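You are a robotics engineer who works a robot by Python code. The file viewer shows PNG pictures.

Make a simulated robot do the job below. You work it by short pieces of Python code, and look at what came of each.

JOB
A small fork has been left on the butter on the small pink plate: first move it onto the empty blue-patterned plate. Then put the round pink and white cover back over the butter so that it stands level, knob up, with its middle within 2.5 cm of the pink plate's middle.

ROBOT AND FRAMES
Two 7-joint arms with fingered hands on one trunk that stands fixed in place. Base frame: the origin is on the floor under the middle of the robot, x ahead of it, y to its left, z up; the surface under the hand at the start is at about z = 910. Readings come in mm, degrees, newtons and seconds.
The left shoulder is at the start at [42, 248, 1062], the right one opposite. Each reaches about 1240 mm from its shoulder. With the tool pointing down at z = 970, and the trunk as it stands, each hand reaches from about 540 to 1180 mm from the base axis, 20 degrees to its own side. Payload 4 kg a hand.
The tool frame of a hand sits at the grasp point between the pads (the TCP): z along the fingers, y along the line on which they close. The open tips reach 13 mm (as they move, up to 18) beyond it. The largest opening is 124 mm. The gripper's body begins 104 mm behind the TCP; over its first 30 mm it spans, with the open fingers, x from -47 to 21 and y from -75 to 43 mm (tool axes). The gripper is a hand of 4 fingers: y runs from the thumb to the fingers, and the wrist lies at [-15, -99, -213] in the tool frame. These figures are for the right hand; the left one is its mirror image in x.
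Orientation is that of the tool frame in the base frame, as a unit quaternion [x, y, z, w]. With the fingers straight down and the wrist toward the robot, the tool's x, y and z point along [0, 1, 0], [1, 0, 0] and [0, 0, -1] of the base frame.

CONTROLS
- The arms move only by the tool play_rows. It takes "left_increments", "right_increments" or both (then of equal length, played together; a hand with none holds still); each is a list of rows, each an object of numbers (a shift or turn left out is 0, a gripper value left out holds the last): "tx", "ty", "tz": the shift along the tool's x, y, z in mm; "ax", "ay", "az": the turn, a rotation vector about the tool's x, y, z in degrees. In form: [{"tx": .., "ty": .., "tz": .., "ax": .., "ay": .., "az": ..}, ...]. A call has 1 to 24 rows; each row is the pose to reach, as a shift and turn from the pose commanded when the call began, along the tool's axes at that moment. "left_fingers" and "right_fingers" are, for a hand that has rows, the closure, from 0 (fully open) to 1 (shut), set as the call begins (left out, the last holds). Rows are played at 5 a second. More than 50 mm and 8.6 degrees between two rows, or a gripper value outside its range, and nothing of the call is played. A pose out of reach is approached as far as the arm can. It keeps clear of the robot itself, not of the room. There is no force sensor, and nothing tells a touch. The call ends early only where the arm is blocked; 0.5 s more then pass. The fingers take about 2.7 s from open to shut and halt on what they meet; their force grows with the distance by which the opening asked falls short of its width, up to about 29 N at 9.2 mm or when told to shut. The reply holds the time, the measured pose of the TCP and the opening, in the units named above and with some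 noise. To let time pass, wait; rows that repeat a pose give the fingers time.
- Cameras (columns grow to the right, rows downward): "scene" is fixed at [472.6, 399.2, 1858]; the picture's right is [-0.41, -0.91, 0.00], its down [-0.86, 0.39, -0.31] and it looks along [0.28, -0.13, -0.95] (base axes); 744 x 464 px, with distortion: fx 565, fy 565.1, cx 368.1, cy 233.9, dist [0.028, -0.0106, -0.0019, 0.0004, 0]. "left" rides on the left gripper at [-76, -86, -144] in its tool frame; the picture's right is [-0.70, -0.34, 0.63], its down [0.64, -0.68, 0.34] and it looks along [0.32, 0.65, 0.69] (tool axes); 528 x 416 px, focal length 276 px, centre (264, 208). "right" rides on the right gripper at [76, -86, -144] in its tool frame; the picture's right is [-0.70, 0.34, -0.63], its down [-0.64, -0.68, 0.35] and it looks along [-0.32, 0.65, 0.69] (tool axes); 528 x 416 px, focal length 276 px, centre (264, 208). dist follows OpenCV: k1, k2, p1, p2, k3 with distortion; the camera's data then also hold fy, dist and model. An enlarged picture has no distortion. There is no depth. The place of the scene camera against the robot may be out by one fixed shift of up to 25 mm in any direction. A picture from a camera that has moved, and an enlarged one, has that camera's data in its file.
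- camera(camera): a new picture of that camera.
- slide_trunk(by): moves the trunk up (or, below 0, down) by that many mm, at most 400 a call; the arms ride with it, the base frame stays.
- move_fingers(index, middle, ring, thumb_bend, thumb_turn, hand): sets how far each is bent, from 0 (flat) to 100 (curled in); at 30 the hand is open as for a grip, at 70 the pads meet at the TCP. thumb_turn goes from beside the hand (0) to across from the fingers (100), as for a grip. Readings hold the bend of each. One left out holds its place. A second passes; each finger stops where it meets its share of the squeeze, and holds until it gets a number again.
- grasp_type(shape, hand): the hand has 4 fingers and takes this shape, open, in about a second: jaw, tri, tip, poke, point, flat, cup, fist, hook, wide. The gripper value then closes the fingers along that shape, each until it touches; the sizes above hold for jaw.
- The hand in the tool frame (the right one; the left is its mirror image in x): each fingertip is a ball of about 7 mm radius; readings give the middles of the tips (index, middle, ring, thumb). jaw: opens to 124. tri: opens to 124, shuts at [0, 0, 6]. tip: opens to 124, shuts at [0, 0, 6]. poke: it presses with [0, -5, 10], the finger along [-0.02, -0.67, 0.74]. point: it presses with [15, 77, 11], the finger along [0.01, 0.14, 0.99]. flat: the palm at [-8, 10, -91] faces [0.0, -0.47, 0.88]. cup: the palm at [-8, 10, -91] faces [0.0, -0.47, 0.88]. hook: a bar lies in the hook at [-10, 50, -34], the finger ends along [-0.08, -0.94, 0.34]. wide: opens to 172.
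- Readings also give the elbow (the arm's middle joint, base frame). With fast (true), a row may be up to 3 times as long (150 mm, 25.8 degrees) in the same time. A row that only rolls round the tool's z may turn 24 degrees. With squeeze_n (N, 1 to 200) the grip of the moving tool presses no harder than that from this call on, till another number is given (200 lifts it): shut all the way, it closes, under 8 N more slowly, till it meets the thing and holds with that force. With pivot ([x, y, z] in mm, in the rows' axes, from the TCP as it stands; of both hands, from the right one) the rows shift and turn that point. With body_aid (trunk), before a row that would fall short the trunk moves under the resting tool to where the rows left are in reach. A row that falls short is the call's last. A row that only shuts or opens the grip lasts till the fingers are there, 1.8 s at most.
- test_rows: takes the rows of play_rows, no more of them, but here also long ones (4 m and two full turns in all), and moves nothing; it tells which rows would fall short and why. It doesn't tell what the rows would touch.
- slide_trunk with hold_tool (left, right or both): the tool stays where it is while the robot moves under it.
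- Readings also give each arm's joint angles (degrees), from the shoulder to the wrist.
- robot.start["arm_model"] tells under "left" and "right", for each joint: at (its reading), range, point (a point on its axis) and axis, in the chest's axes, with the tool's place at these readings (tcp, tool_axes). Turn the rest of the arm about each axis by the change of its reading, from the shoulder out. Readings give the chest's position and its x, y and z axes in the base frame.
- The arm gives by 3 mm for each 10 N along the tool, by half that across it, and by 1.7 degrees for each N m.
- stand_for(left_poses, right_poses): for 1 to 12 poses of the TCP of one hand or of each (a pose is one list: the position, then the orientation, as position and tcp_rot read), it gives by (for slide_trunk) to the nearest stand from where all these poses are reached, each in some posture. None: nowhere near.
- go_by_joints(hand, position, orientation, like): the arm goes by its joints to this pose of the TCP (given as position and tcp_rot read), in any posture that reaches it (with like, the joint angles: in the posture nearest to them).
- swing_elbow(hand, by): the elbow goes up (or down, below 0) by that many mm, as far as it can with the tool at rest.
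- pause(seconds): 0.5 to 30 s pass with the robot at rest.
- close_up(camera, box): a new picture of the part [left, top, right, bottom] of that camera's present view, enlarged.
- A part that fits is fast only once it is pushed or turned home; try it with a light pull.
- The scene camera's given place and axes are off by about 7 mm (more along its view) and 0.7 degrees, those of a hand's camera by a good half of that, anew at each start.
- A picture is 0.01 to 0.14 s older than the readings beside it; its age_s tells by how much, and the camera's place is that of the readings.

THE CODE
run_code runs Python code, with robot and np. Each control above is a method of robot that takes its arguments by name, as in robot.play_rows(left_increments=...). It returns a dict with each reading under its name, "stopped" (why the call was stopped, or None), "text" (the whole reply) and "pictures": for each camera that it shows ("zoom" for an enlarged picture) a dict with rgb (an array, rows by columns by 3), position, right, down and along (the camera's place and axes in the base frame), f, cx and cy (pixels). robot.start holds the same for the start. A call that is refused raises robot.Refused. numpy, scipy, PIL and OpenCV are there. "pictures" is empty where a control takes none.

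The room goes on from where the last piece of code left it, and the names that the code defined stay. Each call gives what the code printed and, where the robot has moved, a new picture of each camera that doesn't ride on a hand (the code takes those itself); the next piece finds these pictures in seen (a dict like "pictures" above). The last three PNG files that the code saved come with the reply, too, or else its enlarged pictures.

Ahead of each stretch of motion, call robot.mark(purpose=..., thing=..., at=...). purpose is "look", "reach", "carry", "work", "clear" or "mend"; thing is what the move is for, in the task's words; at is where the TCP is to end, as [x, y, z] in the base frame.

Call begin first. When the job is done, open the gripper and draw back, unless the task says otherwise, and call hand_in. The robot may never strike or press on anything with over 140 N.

Request:
begin()

```text
The code runs in /workdir/runs/start0.
time_s: 0.0
left_position: [619.3, 638.6, 1163.4]
left_tcp_rot: [0.707, 0.707, -0.001, 0.001]
left_gripper_width: 123.7
left_shape: jaw
left_bend: [30.0, 30.0, 30.0, 30.0, 98.0]
left_fingertips: [[-7.4, 68.7, 5.7], [9.4, 68.8, 4.8], [25.5, 70.3, -0.1], [0.0, -69.0, 0.8]]
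left_joint angles: [9.6, 105.9, 22.1, 100.1, 100.2, -72.9, 16.4]
left_elbow: [71.7, 738.3, 1218.5]
right_position: [787.1, 43.7, 1097.6]
right_tcp_rot: [0.707, 0.707, -0.001, 0.0]
right_gripper_width: 123.9
right_shape: jaw
right_bend: [30.0, 30.0, 30.0, 30.0, 98.0]
right_fingertips: [[8.1, 68.6, 5.4], [-8.8, 68.7, 4.6], [-26.6, 69.7, 0.8], [-0.5, -69.2, 1.4]]
right_joint angles: [109.3, 21.4, -74.9, 93.0, -114.5, 95.4, -112.7]
right_elbow: [529.5, -406.3, 1160.7]
trunk travel left (down, up): [-225.0, 253.0]
chest position: [6.7, 4.1, 1065.4]
chest axes: [[0.9875, -0.0008, -0.1577], [0.0002, 1.0, -0.0037], [0.1577, 0.0036, 0.9875]]
at 0 s; pictures: scene
```

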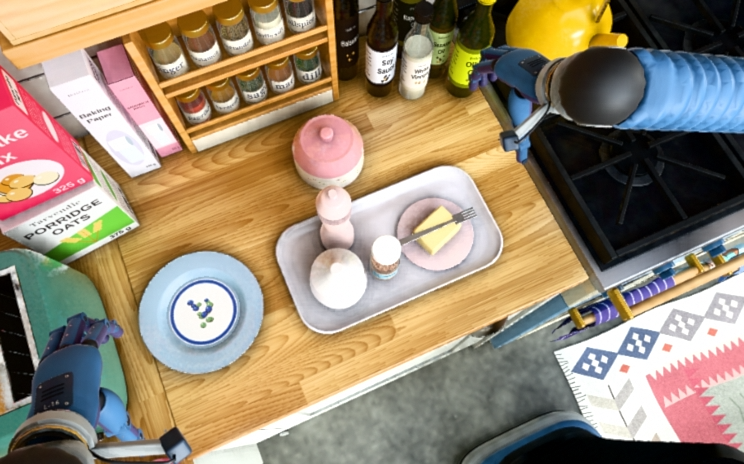

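```python
import numpy as np
from PIL import Image
print(robot.start.keys())
for k,v in robot.start.items():
    if k not in('pictures','text'): print(k,v)
p=robot.start['pictures']['scene']
print({k:v for k,v in p.items() if k!='rgb'})
r=robot.close_up(camera='scene',box=[380,170,510,290])
z1=r['pictures']['zoom']; print({k:v for k,v in z1.items() if k!='rgb'}, z1['rgb'].shape)
Image.fromarray(z1['rgb']).save('z1.png')
r=robot.close_up(camera='scene',box=[265,95,405,225])
z2=r['pictures']['zoom'];Image.fromarray(z2['rgb']).save('z2.png')
r=robot.close_up(camera='scene',box=[120,150,520,400])
z3=r['pictures']['zoom'];Image.fromarray(z3['rgb']).save('z3.png')
```

```text
dict_keys(['stopped', 'text', 'time_s', 'left_position', 'left_tcp_rot', 'left_gripper_width', 'left_shape', 'left_bend', 'left_fingertips', 'left_joint angles', 'left_elbow', 'right_position', 'right_tcp_rot', 'right_gripper_width', 'right_shape', 'right_bend', 'right_fingertips', 'right_joint angles', 'right_elbow', 'trunk travel left (down, up)', 'chest position', 'chest axes', 'pictures', 'arm_model'])
stopped None
time_s 0.0
left_position [619.3, 638.6, 1163.4]
left_tcp_rot [0.707, 0.707, -0.001, 0.001]
left_gripper_width 123.7
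left_shape jaw
left_bend [30.0, 30.0, 30.0, 30.0, 98.0]
left_fingertips [[-7.4, 68.7, 5.7], [9.4, 68.8, 4.8], [25.5, 70.3, -0.1], [0.0, -69.0, 0.8]]
left_joint angles [9.6, 105.9, 22.1, 100.1, 100.2, -72.9, 16.4]
left_elbow [71.7, 738.3, 1218.5]
right_position [787.1, 43.7, 1097.6]
right_tcp_rot [0.707, 0.707, -0.001, 0.0]
right_gripper_width 123.9
right_shape jaw
right_bend [30.0, 30.0, 30.0, 30.0, 98.0]
right_fingertips [[8.1, 68.6, 5.4], [-8.8, 68.7, 4.6], [-26.6, 69.7, 0.8], [-0.5, -69.2, 1.4]]
right_joint angles [109.3, 21.4, -74.9, 93.0, -114.5, 95.4, -112.7]
right_elbow [529.5, -406.3, 1160.7]
trunk travel left (down, up) [-225.0, 253.0]
chest position [6.7, 4.1, 1065.4]
chest axes [[0.9875, -0.0008, -0.1577], [0.0002, 1.0, -0.0037], [0.1577, 0.0036, 0.9875]]
arm_model {'left': {'at': [9.63, 105.91, 22.06, 100.14, 100.2, -72.95, 16.42], 'range': [[-66.0, 170.0], [-23.0, 147.0], [-147.0, 147.0], [2.0, 144.0], [-164.0, 164.0], [-115.0, 115.0], [-172.0, 172.0]], 'point': [[34.5, 158.8, 2.0], [34.5, 244.2, 2.3], [27.0, 394.0, 45.0], [40.8, 739.9, 163.4], [174.5, 732.0, 247.0], [450.6, 643.3, 396.7], [490.3, 643.6, 358.7]], 'axis': [[0.0006, -1.0, -0.0036], [0.9851, -0.0001, 0.1721], [0.0477, -0.9607, -0.2735], [0.5233, 0.2573, -0.8124], [-0.8459, 0.2719, -0.4587], [-0.1939, -0.9582, -0.2104], [-0.723, -0.0054, 0.6908]], 'slides': [False, False, False, False, False, False, False], 'tcp': [582.8, 629.7, 202.2], 'tool_axes': [[-0.0015, 1.0, 0.0063], [0.9868, 0.0004, 0.1617], [0.1617, 0.0064, -0.9868]]}, 'right': {'at': [109.26, 21.35, -74.9, 93.04, -114.55, 95.44, -112.74], 'range': [[-66.0, 170.0], [-23.0, 147.0], [-147.0, 147.0], [2.0, 144.0], [-164.0, 164.0], [-115.0, 115.0], [-172.0, 172.0]], 'point': [[34.7, -166.7, 0.8], [34.8, -252.0, 0.5], [171.7, -308.9, 48.9],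 [500.2, -408.8, 175.2], [562.9, -279.6, 240.9], [627.2, 19.4, 354.9], [666.9, 19.6, 316.9]], 'axis': [[0.0006, -1.0, -0.0036], [0.3344, 0.0036, -0.9424], [0.8779, -0.3647, 0.3102], [-0.4121, -0.246, 0.8773], [0.1968, 0.9161, 0.3493], [-0.638, 0.3902, -0.6639], [0.7225, 0.0049, -0.6914]], 'slides': [False, False, False, False, False, False, False], 'tcp': [759.2, 35.7, 160.5], 'tool_axes': [[-0.0009, 1.0, 0.0062], [0.987, -0.0001, 0.1609], [0.1609, 0.0063, -0.987]]}}
{'position': array([ 472.6,  399.2, 1858. ]), 'right': array([-0.4134, -0.9105,  0.    ]), 'down': array([-0.8649,  0.3927, -0.3127]), 'along': array([ 0.2847, -0.1293, -0.9499]), 'f': 565.0, 'cx': 368.1, 'cy': 233.9, 'fy': 565.1, 'dist': array([ 0.028 , -0.0106, -0.0019,  0.0004,  0.    ]), 'model': 'radial', 'age_s': 0.118}
{'position': array([ 472.6,  399.2, 1858. ]), 'right': array([-0.4134, -0.9105,  0.    ]), 'down': array([-0.8649,  0.3927, -0.3127]), 'along': array([ 0.2847, -0.1293, -0.9499]), 'f': 2175.5, 'cx': 76.4, 'cy': 245.6, 'age_s': 0.118} (462, 744, 3)
at 0 s; pictures: z1.png, z2.png, z3.png
```

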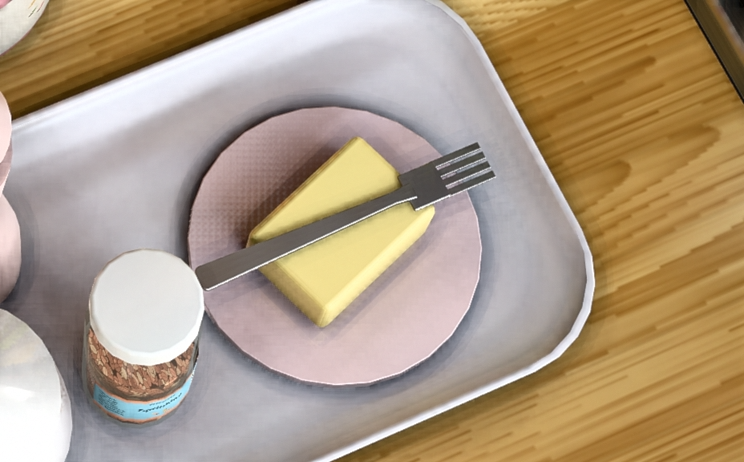

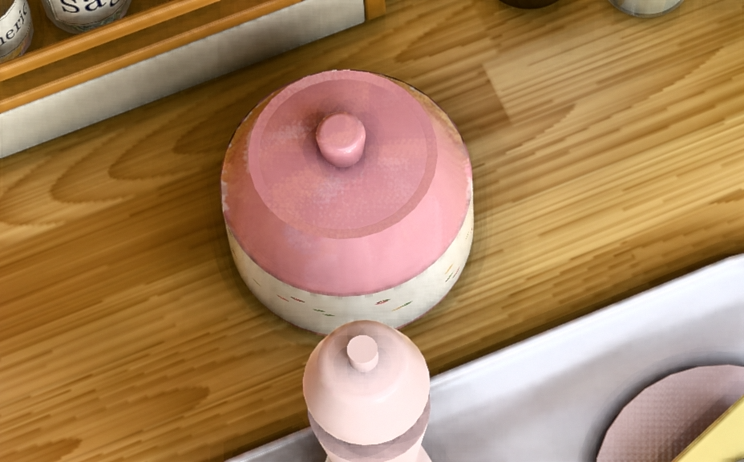

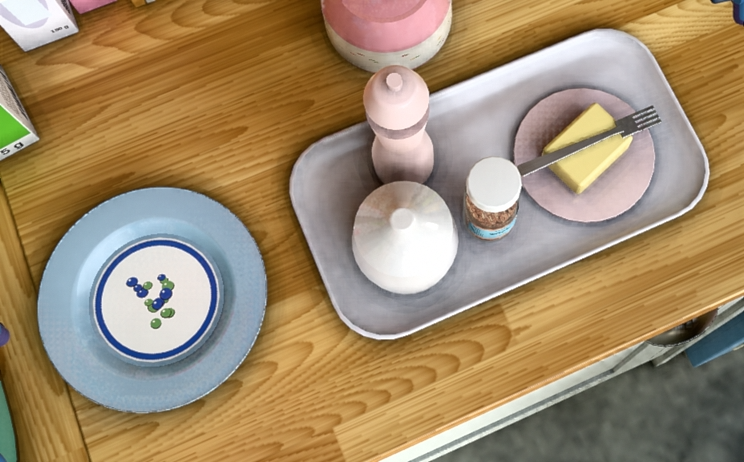

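```python
import cv2
from scipy.spatial.transform import Rotation as R
def ray(p,u,v):
    if 'dist' in p and p['dist'] is not None:
        K=np.array([[p['f'],0,p['cx']],[0,p.get('fy',p['f']),p['cy']],[0,0,1]])
        x,y=cv2.undistortPoints(np.array([[[u,v]]],float),K,np.array(p['dist'],float))[0,0]
    else:
        x=(u-p['cx'])/p['f'];y=(v-p['cy'])/p['f']
    d=np.array(p['along'])+x*np.array(p['right'])+y*np.array(p['down'])
    return np.array(p['position'],float),d/np.linalg.norm(d)
def atz(p,u,v,z):
    o,d=ray(p,u,v); return o+d*(z-o[2])/d[2]
def proj(p,X):
    X=np.array(X,float)-p['position']
    c=np.array([X@p['right'],X@p['down'],X@p['along']])
    if 'dist' in p and p['dist'] is not None:
        K=np.array([[p['f'],0,p['cx']],[0,p.get('fy',p['f']),p['cy']],[0,0,1]])
        return cv2.projectPoints(c[None],np.zeros(3),np.zeros(3),K,np.array(p['dist'],float))[0][0,0]
    return np.array([p['cx']+p['f']*c[0]/c[2],p['cy']+p['f']*c[1]/c[2]])
def tri(*obs):
    A=np.zeros((3,3));b=np.zeros(3)
    rs=[ray(*o) for o in obs]
    for o,d in rs:
        M=np.eye(3)-np.outer(d,d);A+=M;b+=M@o
    X=np.linalg.solve(A,b)
    return X,[np.linalg.norm(np.cross(X-o,d)) for o,d in rs]
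def save(p,n,s=1):
    im=Image.fromarray(p['rgb'])
    if s!=1: im=im.resize((int(im.width*s),int(im.height*s)),Image.LANCZOS)
    im.save(n)
np.set_printoptions(precision=1,suppress=True)
S0=robot.start['pictures']['scene']
R0=robot.camera(camera='right')['pictures']['right'];L0=robot.camera(camera='left')['pictures']['left']
save(R0,'r0.png',1.6);save(L0,'l0.png',1.6)
for n,pp,u,v,z in [('handle end',z1,199,277,955),('neck',z1,408,190,955),('tine end',z1,487,159,955),('plate',z1,335,245,925),('jar',z1,145,305,1000),('knob',z2,341,133,1020),('blue',z3,157,299,915),('mill',z2,363,350,1060),('sugar',z3,402,217,1010)]:
    print(n,atz(pp,u,v,z))
print(R0['position'],L0['position'])
```

```text
handle end [708.1 233.7 955. ]
neck [706.3 132.6 955. ]
tine end [704.8  94.1 955. ]
plate [704.2 165.8 925. ]
jar [ 694.7  267.3 1000. ]
knob [ 913.1  275.2 1020. ]
blue [743.5 578.7 915. ]
mill [ 792.8  313.2 1060. ]
sugar [ 697.   350.9 1010. ]
[ 702.9  119.4 1242.5] [ 535.6  562.9 1308.3]
at 0 s; pictures: r0.png, l0.png
```

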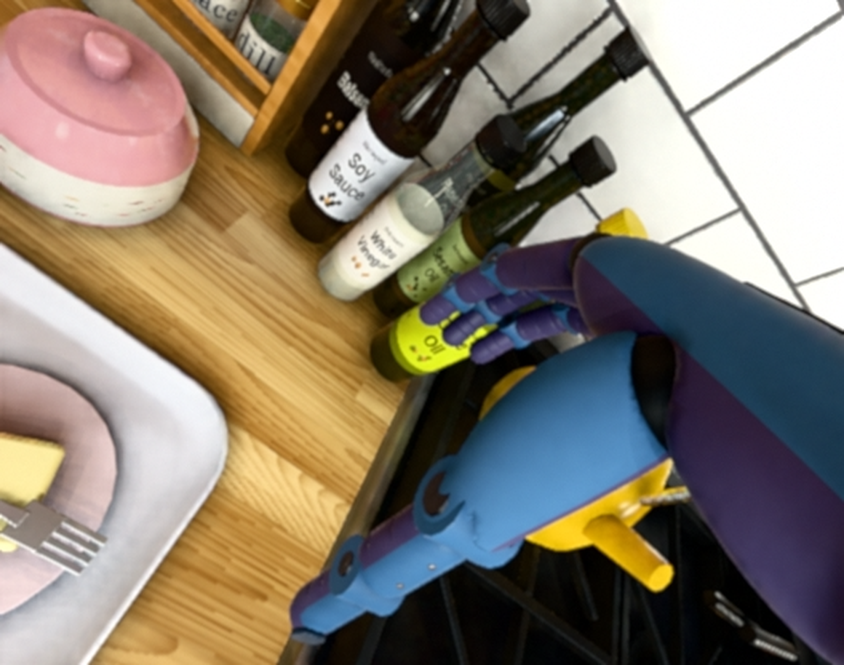

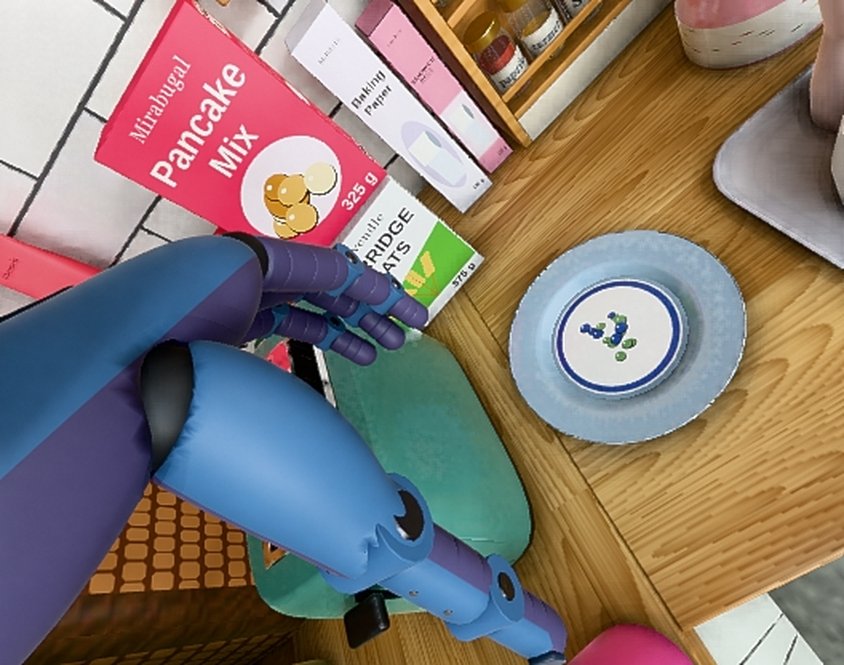

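```python
def cu(cam,box,n):
    p=robot.close_up(camera=cam,box=box)['pictures']['zoom'];save(p,n);return p
rz1=cu('right',[0,260,130,400],'rz1.png')
rz2=cu('right',[0,0,170,150],'rz2.png')
z4=cu('scene',[394,180,486,260],'z4.png')
```

```text
at 0 s; pictures: rz1.png, rz2.png, z4.png
```

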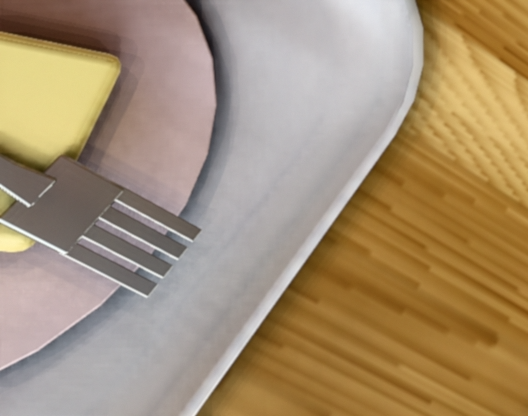

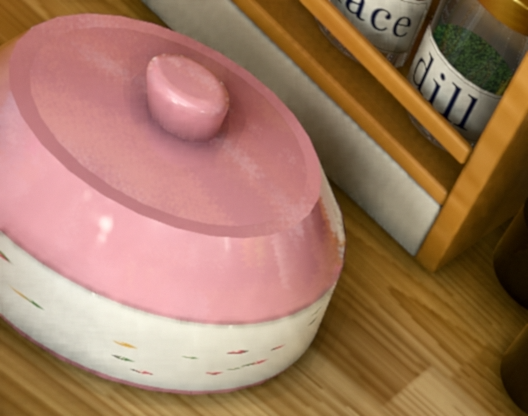

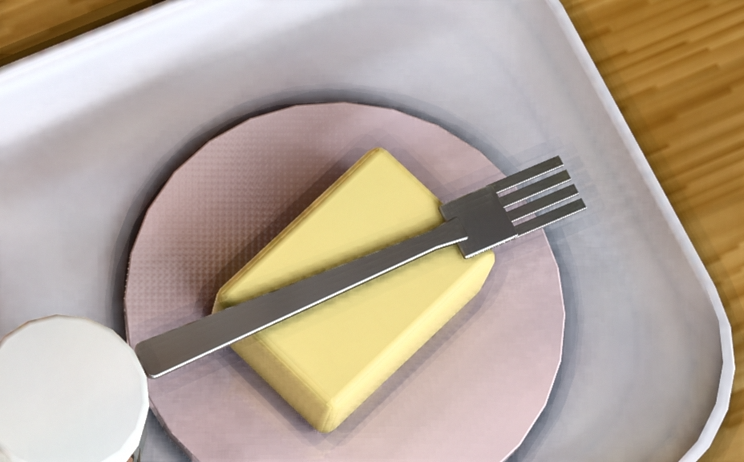

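```python
pairs={'tineFar':((z4,559,156),(rz1,201,231)),'tineNear':((z4,586,207),(rz1,147,296)),'headFar':((z4,440,206),(rz1,62,156)),'butter':((z4,381,149),(rz1,118,59)),'knob':((z2,341,133),(rz2,190,81))}
for k,v in pairs.items(): print(k,*tri(*v))
lz1=cu('left',[300,125,490,290],'lz1.png')
z5=cu('scene',[125,240,280,385],'z5.png')
lz2=cu('left',[400,0,528,180],'lz2.png')
```

```text
tineFar [721.7  87.8 931.4] [np.float64(2.458489917224908), np.float64(2.4584899172250787)]
tineNear [703.7  87.9 930.7] [np.float64(2.3317645242329066), np.float64(2.331764524233055)]
headFar [721.1 129.3 936.9] [np.float64(2.487172092712057), np.float64(2.487172092712376)]
butter [745.9 136.9 936.4] [np.float64(3.3110676348804793), np.float64(3.3110676348805623)]
knob [ 921.6  272.7 1005.1] [np.float64(0.5746419281528565), np.float64(0.5746419281531432)]
at 0 s; pictures: lz1.png, z5.png, lz2.png
```

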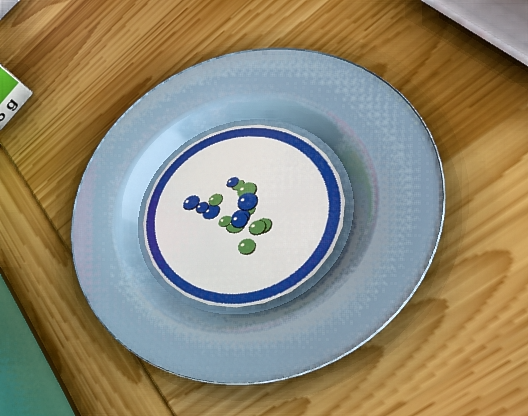

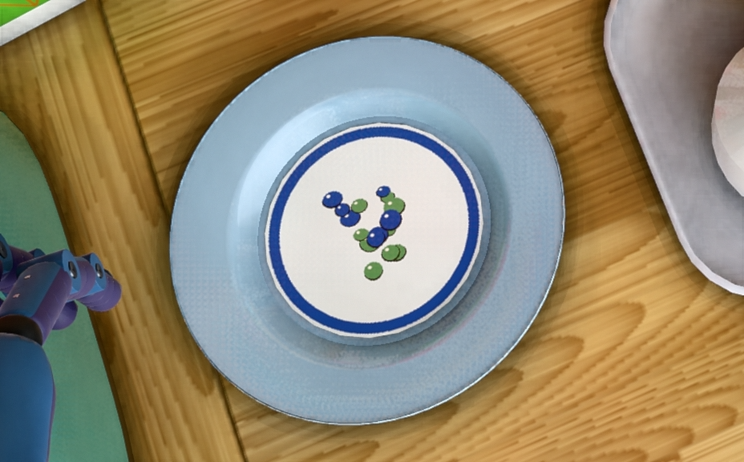

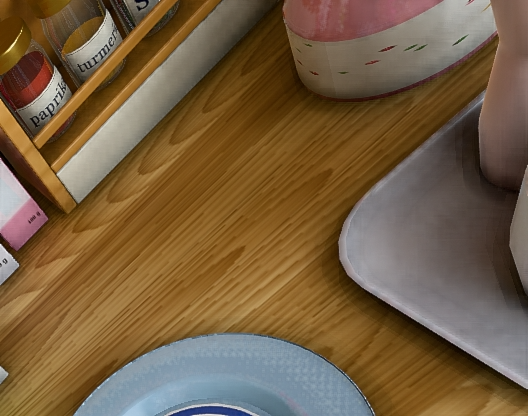

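```python
def pose(r,h):
    return np.array(r[h+'_position'],float),R.from_quat(r[h+'_tcp_rot'])
def tips(r,h):
    P,Q=pose(r,h);return P+Q.apply(np.array(r[h+'_fingertips'],float))
from PIL import ImageDraw
def mark(p,pts,n,rad=7,s=1):
    im=Image.fromarray(p['rgb']).copy()
    if s!=1: im=im.resize((int(im.width*s),int(im.height*s)),Image.LANCZOS)
    d=ImageDraw.Draw(im)
    for X in pts:
        u,v=(proj(p,X)+.5)*s-.5; rr=s*p['f']*rad/((np.array(X)-p['position'])@p['along'])
        d.ellipse([u-rr,v-rr,u+rr,v+rr],outline=(255,0,0))
    im.save(n)
z6=cu('scene',[450,25,630,175],'z6.png');mark(z6,tips(robot.start,'right'),'z6.png')
z7=cu('scene',[10,300,200,464],'z7.png');mark(z7,tips(robot.start,'left'),'z7.png')
mark(L0,tips(robot.start,'left'),'l0.png',s=1.8)
for a,b in [((373,271),(246,246)),((332,199),(191,203)),((383,191),(233,182))]:
    print(tri((z5,*a),(lz1,*b)), atz(z5,*a,915),atz(lz1,*b,915))
print(atz(lz2,68,214,910),atz(S0,193,153,910),atz(rz2,434,271,910),atz(S0,339,100,910))
for z in (1200,1300,1400,1500):print(atz(S0,15,66,z),atz(S0,200,5,z))
```

```text
(array([716.4, 580.6, 926.5]), [np.float64(5.3560633891881055), np.float64(5.356063389188102)]) [723.1 587.2 915. ] [717.7 577.1 915. ]
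(array([765.1, 589.4, 914.4]), [np.float64(5.708753944920844), np.float64(5.708753944920765)]) [768.3 594.4 915. ] [761.  584.6 915. ]
(array([755.8, 562.9, 920.2]), [np.float64(5.591604260819533), np.float64(5.591604260819477)]) [761.2 568.3 915. ] [754.5 558.6 915. ]
[1023.  495.  910.] [1033.4  499.7  910. ] [1029.6  207.3  910. ] [1024.8  209.5  910. ]
[1080.9  643.3 1200. ] [1074.5  384.8 1200. ]
[ 988.5  606.2 1300. ] [ 983.1  387.  1300. ]
[ 896.   569.1 1400. ] [ 891.6  389.2 1400. ]
[ 803.6  532.  1500. ] [ 800.1  391.4 1500. ]
at 0 s; pictures: z6.png, z7.png, l0.png
```

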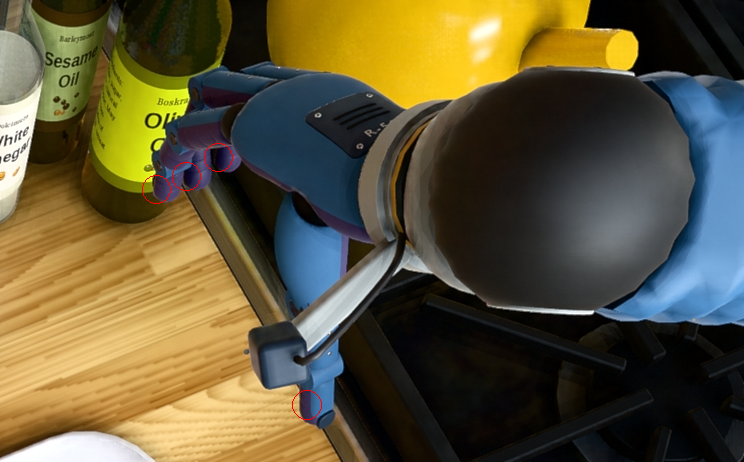

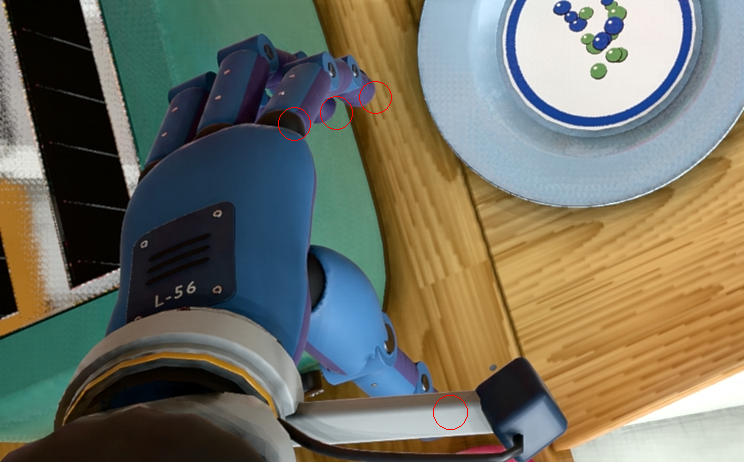

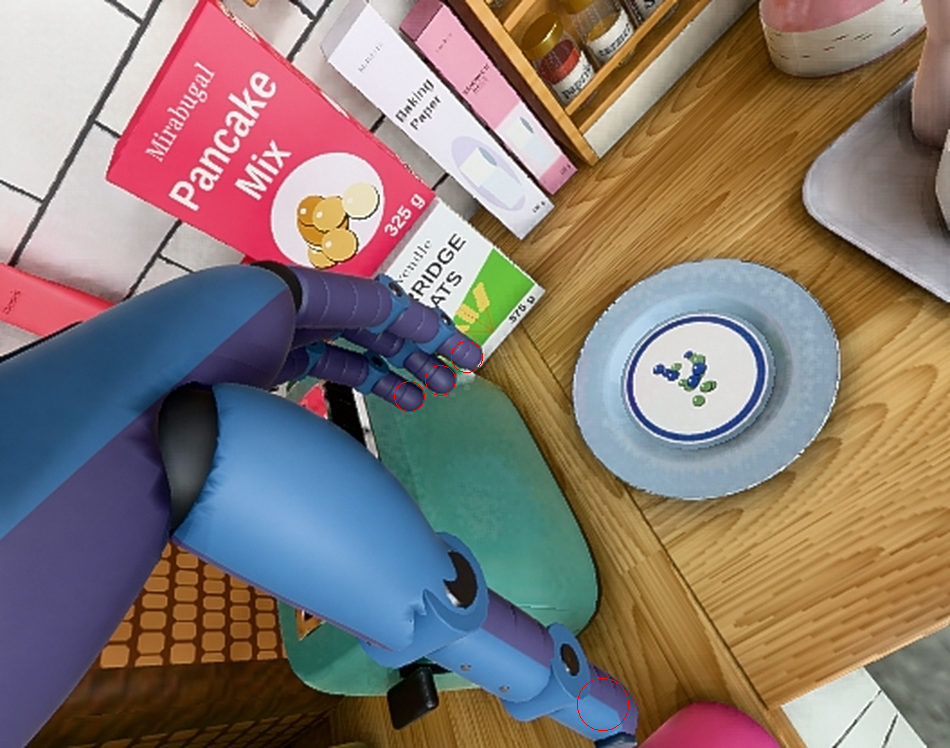

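```python
from scipy.optimize import least_squares
z8=cu('scene',[300,175,420,320],'z8.png')
rz3=cu('right',[240,150,340,240],'rz3.png'); mark(rz3,tips(robot.start,'right'),'rz3.png')
lz3=cu('left',[280,340,380,416],'lz3.png'); mark(lz3,tips(robot.start,'left'),'lz3.png')
```

```text
at 0 s; pictures: z8.png, rz3.png, lz3.png
```

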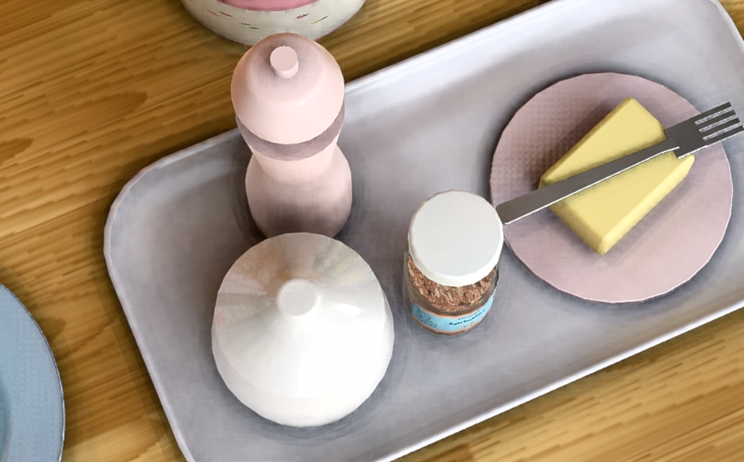

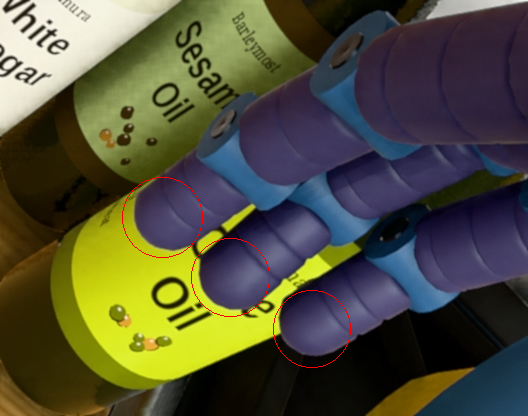

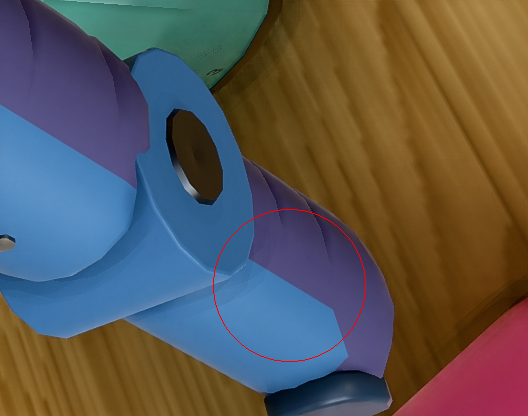

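```python
def height(p,base,top,zb=914):
    B=atz(p,*base,zb);o,d=ray(p,*top)
    t=((B-o)[:2]@d[:2])/(d[:2]@d[:2]);return B,o+t*d
print('mill',height(z8,(299,193),(284,58)))
print('jar',height(z8,(450,294),(456,233)))
print('cover',height(z2,(350,222),(341,133),910))
print(z8['f'])
cmd={h:pose(robot.start,h) for h in('left','right')}
Qd=R.from_matrix(np.array([[0,1,0],[1,0,0],[0,0,-1]]).T)
def rows_for(h,poses):
    P0,Q0=cmd[h];out=[]
    for P,Q in poses:
        t=Q0.inv().apply(np.array(P)-P0);a=(Q0.inv()*Q).as_rotvec(degrees=True)
        out.append(dict(zip(('tx','ty','tz','ax','ay','az'),map(float,np.r_[t,a]))))
    return out
from scipy.interpolate import CubicSpline
from scipy.spatial.transform import Slerp
def path(h,wps,Q1=None,n=10,ease=True,start=None):
    P0,Q0=start or cmd[h]; Q1=Q0 if Q1 is None else Q1
    W=np.array([P0]+[np.array(w,float) for w in wps]);s=np.r_[0,np.cumsum(np.linalg.norm(np.diff(W,axis=0),axis=1)+1e-6)];s/=s[-1]
    f=CubicSpline(s,W,bc_type='natural');sl=Slerp([0,1],R.concatenate([Q0,Q1]))
    t=np.arange(1,n+1)/n
    if ease: t=0.5*t+0.5*(t*t*(3-2*t))
    return [(f(x),sl(min(x,1))) for x in t]
def show(r):
    print('t',r['time_s'],'stopped',r['stopped'])
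    for h in('left','right'):
        if h+'_position' in r:
            P,Q=pose(r,h);print(h,P,'err',P-cmd[h][0],'rot err',(Q*cmd[h][1].inv()).as_rotvec(degrees=True),'w',r[h+'_gripper_width'],r[h+'_bend'],r[h+'_fingertips'],'elbow',r[h+'_elbow'],'j',r[h+'_joint angles'])
def play(left=None,right=None,**kw):
    a={}
    if left: a['left_increments']=rows_for('left',left)
    if right: a['right_increments']=rows_for('right',right)
    r=robot.play_rows(**a,**kw)
    if left: cmd['left']=(np.array(left[-1][0]),left[-1][1])
    if right: cmd['right']=(np.array(right[-1][0]),right[-1][1])
    show(r);return r
pp=path('left',[[680,400,1140],[712,218,1040]],Qd,12)+[(np.array([712,218,940.]),Qd)]
print(robot.test_rows(left_increments=rows_for('left',pp))['text'])
```

```text
mill (array([775.1, 321.6, 914. ]), array([ 774.2,  318.3, 1108.1]))
jar (array([688.5, 270. , 914. ]), array([ 688.6,  270.3, 1028.4]))
cover (array([921.5, 274.9, 910. ]), array([ 921. ,  273. , 1005.1]))
1799.5
every row is in reach
left fingertips at the last pose, as now bent (base frame): [[781.0, 209.0, 936.0], [781.0, 226.0, 936.0], [782.0, 243.0, 941.0], [643.0, 217.0, 940.0]]
at 0 s; pictures: scene
```

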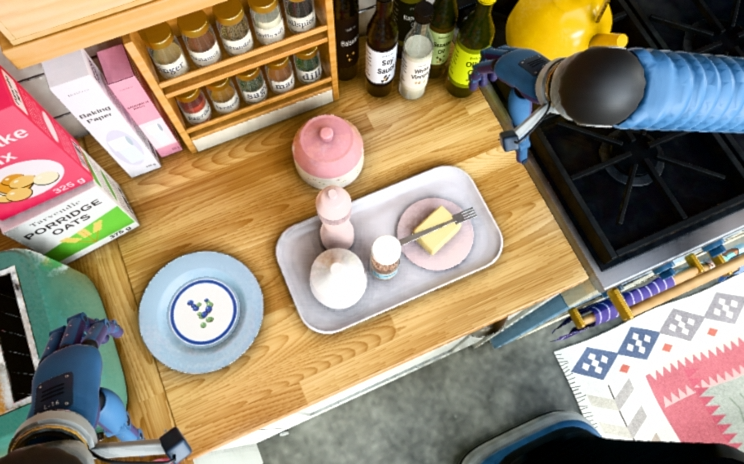

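```python
def Qz(a):return R.from_euler('z',a,degrees=True)
def Qx(a):return R.from_euler('x',a,degrees=True)
def Qy(a):return R.from_euler('y',a,degrees=True)
def vcam(h,P,Q):
    p0=R0 if h=='right' else L0; P0,Q0=pose(robot.start,h);D=Q*Q0.inv()
    return dict(position=np.array(P)+D.apply(p0['position']-P0),right=D.apply(p0['right']),down=D.apply(p0['down']),along=D.apply(p0['along']),f=p0['f'],cx=p0['cx'],cy=p0['cy'])
Ql=Qx(15)*Qd
print(Ql.as_matrix().T.round(2).tolist())
for yaw in (45,60,75):
    c=vcam('right',[730,-100,1090],Qz(yaw)*Qd);print(yaw,c['position'],proj(c,[712,219,940]),proj(c,[712,100,940]),proj(c,[712,165,1000]))
for P in ([690,300,1150],[705,230,1120],[712,191,1046],[712,219,940]):
    c=vcam('left',P,Ql);print(P,c['position'],proj(c,[712,219,940]),proj(c,[712,100,940]),proj(c,[688,270,1028]))
pl=path('left',[[670,430,1165],[700,270,1140],[712,191,1046]],Ql,15)
pr=path('right',[[730,-100,1090]],Qz(60)*Qd,9);pr+= [pr[-1]]*6
print(robot.test_rows(left_increments=rows_for('left',pl+[(np.array([712,219,940.]),Ql)]),right_increments=rows_for('right',pr+[pr[-1]]))['text'])
for (a,_),(b,_) in zip(pl,pr):print(a,b)
```

```text
[[0.0, 0.97, 0.26], [1.0, 0.0, 0.0], [0.0, 0.26, -0.97]]
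45 [ 616.9 -106.3 1234.9] [104.5  43.5] [116.5 126. ] [123.7  41.3]
60 [ 622.4 -135.3 1234.9] [169.4  68.7] [161.6 134.8] [185.2  66. ]
75 [ 635.2 -162.  1234.9] [219.1  98.1] [198.9 150.2] [232.7  94.9]
[690, 300, 1150] [ 606.3  189.  1270.1] [474.2 211.6] [605.6 105.7] [409.2 257.4]
[705, 230, 1120] [ 621.3  119.  1240.1] [416.5 265.3] [529.3 176.2] [343.1 319.3]
[712, 191, 1046] [ 628.3   80.  1166.1] [351.3 294. ] [461.7 200.1] [254.8 361.2]
[712, 219, 940] [ 628.3  108.  1060.1] [280.4 272.7] [426.  109.7] [107.9 370.5]
right hand would fall short: row 9, 10, 11, 12, 13, 14, 15, 16 (row 9: joint 7 at its end (1 is at the shoulder); short by 10.0 mm and 5.0 degrees; another posture of the arm reaches the last pose; with body_aid the robot looks for a place from which the rows are in reach)
left fingertips at the last pose, as now bent (base frame): [[781.0, 212.0, 934.0], [781.0, 228.0, 939.0], [782.0, 243.0, 948.0], [643.0, 218.0, 940.0]]
right fingertips at the last pose, as now bent (base frame): [[757.0, -37.0, 1087.0], [772.0, -46.0, 1087.0], [787.0, -53.0, 1092.0], [695.0, -161.0, 1091.0]]
[ 624.2  619.8 1163.5] [ 782.9   33.3 1097. ]
[ 630.5  595.4 1163.5] [ 777.2   18.7 1096.3]
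[ 637.9  566.2 1163.7] [ 770.2    1.1 1095.3]
[ 646.3  532.9 1163.9] [ 762.5  -18.2 1094.3]
[ 655.2  496.1 1164.2] [ 754.6  -38.1 1093.3]
[ 664.3  456.1 1164.6] [ 746.9  -57.4 1092.3]
[ 673.4  413.7 1165.3] [ 739.9  -75.  1091.3]
[ 682.   370.3 1164.9] [ 734.2  -89.6 1090.6]
[ 689.8  328.6 1160.9] [ 730. -100. 1090.]
[ 696.4  291.4 1150.8] [ 730. -100. 1090.]
[ 701.5  260.6 1133.4] [ 730. -100. 1090.]
[ 705.4  236.4 1110.4] [ 730. -100. 1090.]
[ 708.2  217.3 1086. ] [ 730. -100. 1090.]
[ 710.4  202.3 1063.8] [ 730. -100. 1090.]
[ 712.  191. 1046.] [ 730. -100. 1090.]
at 0 s; pictures: scene
```

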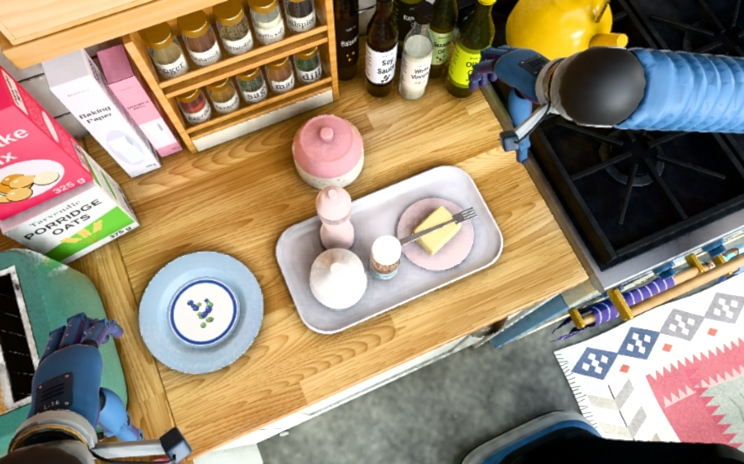

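```python
robot.mark(purpose='reach',thing='small fork',at=[712,219,940])
r=robot.grasp_type(shape='tri',hand='left');show(r)
pl=path('left',[[672,430,1165],[698,280,1145],[708,205,1080]],Ql,14)
pr=path('right',[[730,-100,1090]],Qz(45)*Qd,9);pr+= [pr[-1]]*5
r=play(pl,pr,left_fingers=0.62)
rA=r
LA=robot.camera(camera='left')['pictures']['left'];RA=robot.camera(camera='right')['pictures']['right']
mark(LA,tips(r,'left'),'la.png',s=1.8);mark(RA,tips(r,'left'),'ra.png',s=1.8)
```

```text
t 0.9 stopped None
left [ 618.9  638.4 1163.2] err [-0.4 -0.2 -0.2] rot err [ 0.   0.2 -0. ] w 123.9 [30.0, 30.0, 94.0, 30.0, 98.0] [[-8.9, 69.6, 4.1], [9.4, 68.8, 4.8], [23.2, -9.8, -63.7], [0.0, -69.0, 0.8]] elbow [71.7, 738.3, 1218.5] j [9.7, 105.9, 22.1, 100.2, 100.2, -73.0, 16.5]
right [ 787.3   43.9 1097.7] err [0.2 0.2 0.1] rot err [ 0.1  0.1 -0. ] w 123.9 [30.0, 30.0, 30.0, 30.0, 98.0] [[8.1, 68.6, 5.4], [-8.8, 68.7, 4.6], [-26.6, 69.7, 0.8], [-0.5, -69.2, 1.4]] elbow [526.4, -402.1, 1161.1] j [109.3, 21.3, -74.9, 92.9, -114.5, 95.5, -112.8]
t 5.0 stopped None
left [ 710.3  203.8 1079.9] err [ 2.3 -1.2 -0.1] rot err [-0.  0.  0.] w 46.5 [55.0, 55.0, 95.0, 55.0, 100.0] [[-8.9, 31.6, 5.1], [9.0, 30.9, 4.8], [23.7, -10.4, -66.6], [0.1, -30.8, 7.1]] elbow [333.4, 557.5, 1363.5] j [-32.5, 140.3, 57.2, 112.8, 83.4, -74.2, 63.9]
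right [ 729.3 -102.5 1092.4] err [-0.7 -2.5  2.4] rot err [ 0.1  0.1 -0.3] w 123.9 [30.0, 30.0, 30.0, 30.0, 98.0] [[8.1, 68.6, 5.4], [-8.8, 68.7, 4.6], [-26.6, 69.7, 0.8], [-0.5, -69.2, 1.4]] elbow [455.1, -562.0, 1097.5] j [101.6, 40.7, -64.7, 104.3, -93.7, 80.6, -160.6]
at 5 s; pictures: scene, la.png, ra.png
```

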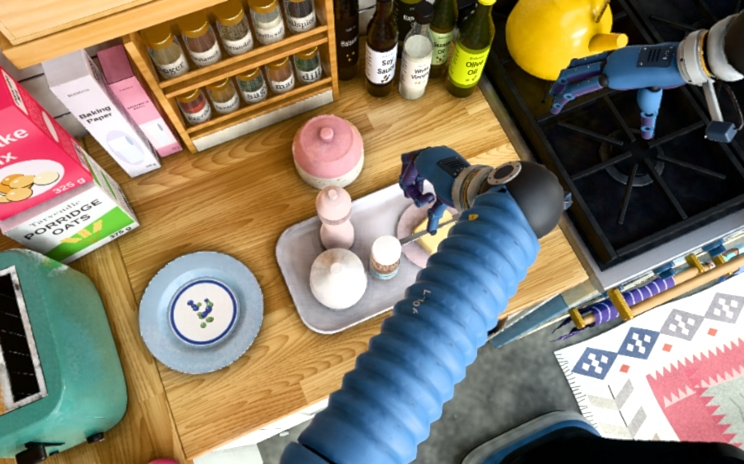

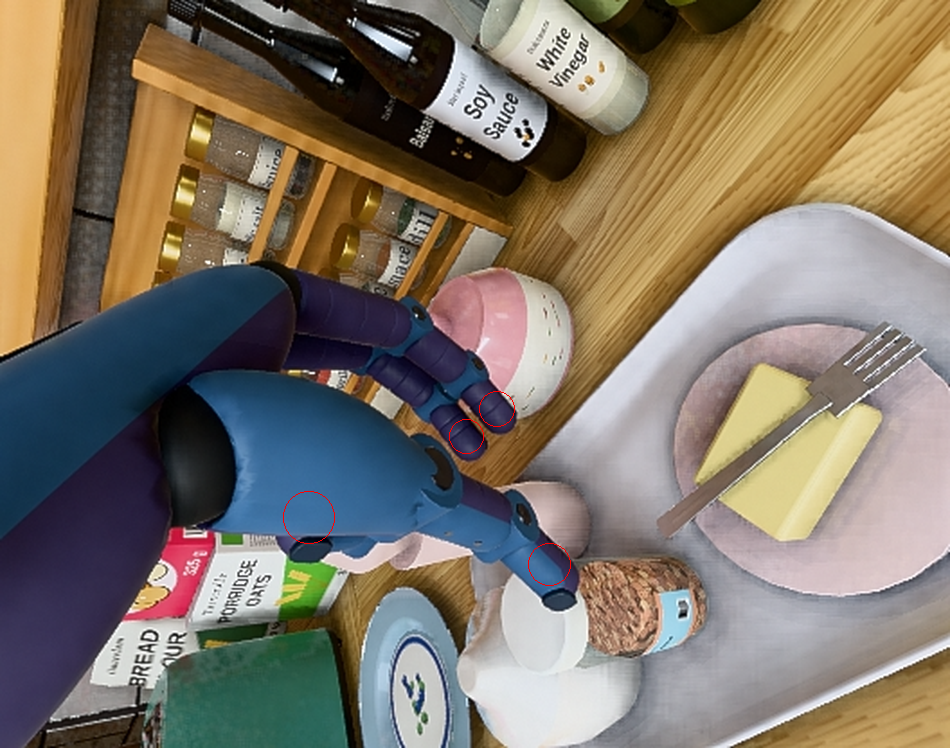

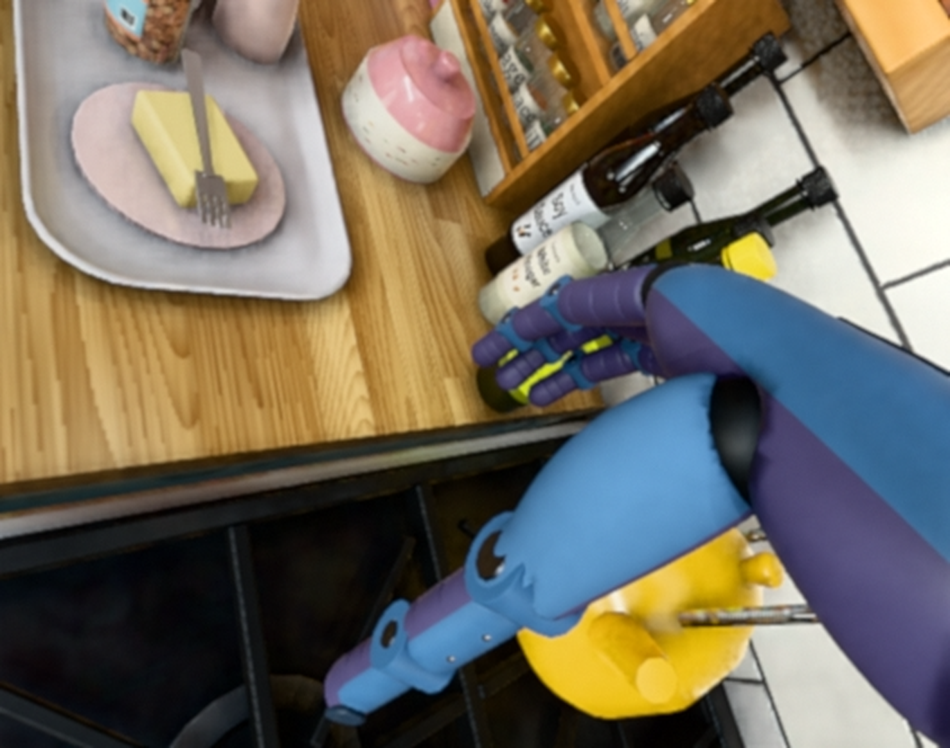

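```python
la1=cu('left',[355,165,528,340],'la1.png')
la2=cu('left',[355,240,445,311],'la2.png')
ra1=cu('right',[30,15,170,145],'ra1.png')
print(la1['position'],LA['position'],ra1['position'],RA['position'])
```

```text
[ 623.6   93.3 1200.4] [ 623.6   93.3 1200.4] [ 614.5 -107.9 1235.3] [ 614.5 -107.9 1235.3]
at 5 s; pictures: la1.png, la2.png, ra1.png
```

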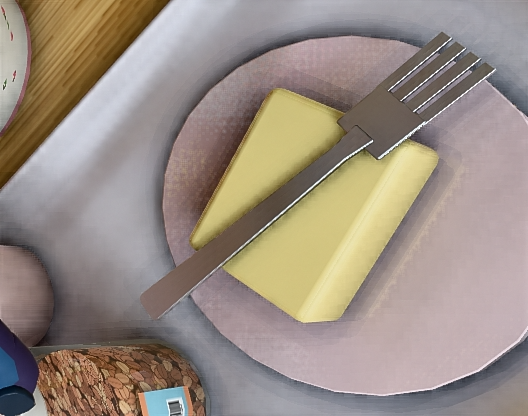

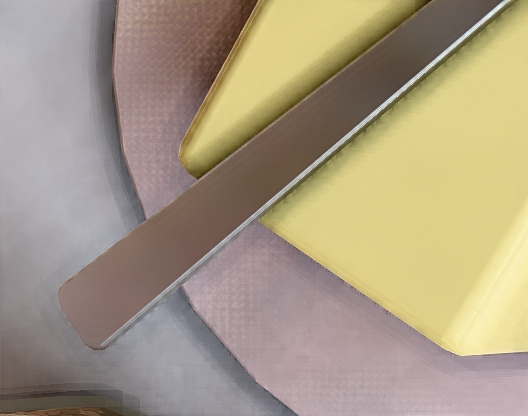

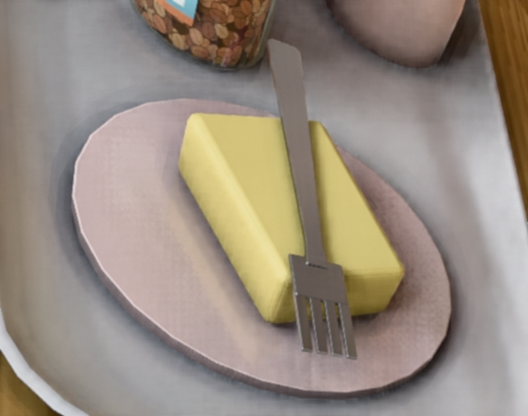

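```python
for p in (S0,z1,z2,z3,z4,z5,z6,z7,z8):p['cam']='scene'
for p in (R0,rz1,rz2,RA,ra1):p['cam']='right'
for p in (L0,lz1,lz2,LA,la1,la2):p['cam']='left'
CAL={c:np.zeros(6) for c in('scene','left','right')}
def cor(p,cal=None):
    x=(cal or CAL)[p['cam']];M=np.array([p['right'],p['down'],p['along']],float).T
    M2=M@R.from_rotvec(x[3:],degrees=True).as_matrix()
    q=dict(p);q['position']=np.array(p['position'])+M@x[:3];q['right'],q['down'],q['along']=M2.T;return q
OBS={'tineFar':[(z4,559,156),(rz1,201,231),(la1,444,33),(ra1,356,358)],
'tineNear':[(z4,586,207),(rz1,147,296),(la1,495,69),(ra1,302,350)],
'headFar':[(z4,440,206),(rz1,62,156),(la1,338,121),(ra1,342,266)],
'headNear':[(z4,466,257),(la1,379,158),(ra1,290,255)],
'hFar':[(z4,135,346),(la2,57,289),(ra1,300,48)],
'hNear':[(z4,152,377),(la2,98,347),(ra1,269,39)],
'knob':[(z2,341,133),(rz2,190,81),(RA,447/1.8,62/1.8)],
'b1':[(z5,373,271),(lz1,246,246)],'b2':[(z5,332,199),(lz1,191,203)],'b3':[(z5,383,191),(lz1,233,182)],
'rackL':[(lz2,68,214),(S0,193,153)],'rackR':[(rz2,434,271),(S0,339,100),(RA,489/1.8,205/1.8)],
}
def bundle(verbose=True):
    names=list(OBS);X0=np.array([tri(*OBS[n])[0] for n in names]);cs=list(CAL)
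    sig={'scene':[12,12,14,.5,.5,.5],'left':[2,2,3,.3,.3,.3],'right':[2,2,3,.3,.3,.3]}
    def res(x):
        cal={c:x[6*i:6*i+6] for i,c in enumerate(cs)};X=x[18:].reshape(-1,3);out=[cal[c]/sig[c] for c in cs];cache={}
        for n,Xn in zip(names,X):
            for p,u,v in OBS[n]:
                if id(p) not in cache: cache[id(p)]=cor(p,cal)
                q=cache[id(p)];dist=np.linalg.norm(Xn-q['position'])
                s=np.hypot(1.2,0.6*q['f']/dist)
                out.append((proj(q,Xn)-[u,v])/s)
            if n.startswith('rack'):out.append([(Xn[2]-910)/4])
        return np.concatenate(out)
    s=least_squares(res,np.r_[np.zeros(18),X0.ravel()],loss='soft_l1')
    for i,c in enumerate(cs):CAL[c]=s.x[6*i:6*i+6]
    X=dict(zip(names,s.x[18:].reshape(-1,3)))
    if verbose:
        for c in cs:print(c,CAL[c].round(2).tolist())
        for n in names:print(n,X[n],np.round([np.linalg.norm(np.cross(X[n]-ray(cor(p),u,v)[0],ray(cor(p),u,v)[1])) for p,u,v in OBS[n]],1))
    return X
X=bundle()
zt=(X['hFar'][2]+X['hNear'][2])/2
for n,u,v in [('butter far corner',183,160),('cross near',262,222),('cross far',198,180),('butter near corner',445,348)]:
    print(n,atz(cor(la2),u,v,zt-2.5))
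print('jar top',tri((cor(z8),456,233),(cor(LA),532/1.8,622/1.8)))
```

```text
scene [0.11, 2.4, 16.32, 0.27, 0.13, -0.57]
left [-0.63, -1.88, 3.61, 0.15, -0.19, -0.03]
right [-0.38, 1.57, -3.58, -0.04, -0.13, -0.02]
tineFar [718.3  91.8 950. ] [0.1 0.1 0.1 0.1]
tineNear [701.   91.9 949.7] [0.  0.  0.1 0.3]
headFar [718.4 130.9 950.4] [0.  0.1 0.1 0.1]
headNear [701.3 131.  950. ] [0. 0. 0.]
hFar [715.4 230.5 951.7] [0.3 0.1 0.2]
hNear [704.7 230.  951.2] [0.1 0.2 0.1]
knob [ 917.3  272.7 1007.3] [0.4 0.1 5.4]
b1 [720.2 577.5 920.3] [0.2 0.1]
b2 [765.2 585.4 917. ] [0.1 0.2]
b3 [758.  559.5 918.2] [0.2 0.2]
rackL [1028.1  495.6  910.5] [0.2 0.6]
rackR [1025.4  208.3  910.9] [0.1 2.8 2.6]
butter far corner [719.3 200.3 949. ]
cross near [704.8 196.2 949. ]
cross far [715.5 200.3 949. ]
butter near corner [677.4 186.3 949. ]
jar top (array([ 689. ,  268. , 1030.2]), [np.float64(0.6686616934275752), np.float64(0.6686616934277336)])
at 5 s; pictures: none, as the robot has not moved
```

```python
Ql=Qx(9)*Qd
ax=Ql.apply([0,0,1]);G=np.array([710,217,950.])-6.5*ax
pl=path('left',[G-28*ax],Ql,7)
print(G,robot.test_rows(left_increments=rows_for('left',pl+[(G,Ql)]))['text'])
r=play(pl,left_fingers=0.74);rB=r
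LB=robot.camera(camera='left')['pictures']['left'];LB['cam']='left'
def cu(cam,box,n):
    rr=robot.close_up(camera=cam,box=[int(b) for b in box]);p=rr['pictures']['zoom'];p['cam']=cam;p['r']=rr;save(p,n);return p
lb1=cu('left',[240,190,390,310],'lb1.png')
rb1=cu('right',[60,0,160,80],'rb1.png')
sb1=cu('scene',[365,195,465,275],'sb1.png')
print(lb1['r'].keys())
```

```text
[710.  216.  956.4] every row is in reach
left fingertips at the last pose, as now bent (base frame): [[741.0, 207.0, 951.0], [741.0, 225.0, 954.0], [699.0, 228.0, 1028.0], [679.0, 216.0, 951.0]]
t 7.0 stopped None
left [711.1 212.9 984.8] err [1.1 1.3 0.7] rot err [ 0.3 -0.3  0.1] w 30.9 [59.0, 60.0, 95.0, 61.0, 100.0] [[-8.3, 24.4, 4.5], [9.4, 22.8, 5.0], [23.4, -10.3, -66.3], [0.0, -22.8, 8.4]] elbow [348.5, 583.6, 1314.1] j [-38.2, 136.6, 54.5, 117.4, 75.6, -67.3, 71.5]
right [ 729.2 -102.2 1092.6] err [-0.8 -2.2  2.6] rot err [ 0.  -0.  -0.3] w 123.9 [30.0, 30.0, 30.0, 30.0, 98.0] [[8.1, 68.6, 5.4], [-8.8, 68.7, 4.6], [-26.6, 69.7, 0.8], [-0.5, -69.2, 1.4]] elbow [456.4, -560.1, 1098.4] j [101.8, 40.7, -64.6, 104.3, -93.7, 80.7, -160.5]
dict_keys(['stopped', 'text', '3.47 times; it has an f, cx and cy of its own', 'pictures'])
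at 7 s; pictures: scene, lb1.png, rb1.png, sb1.png
```

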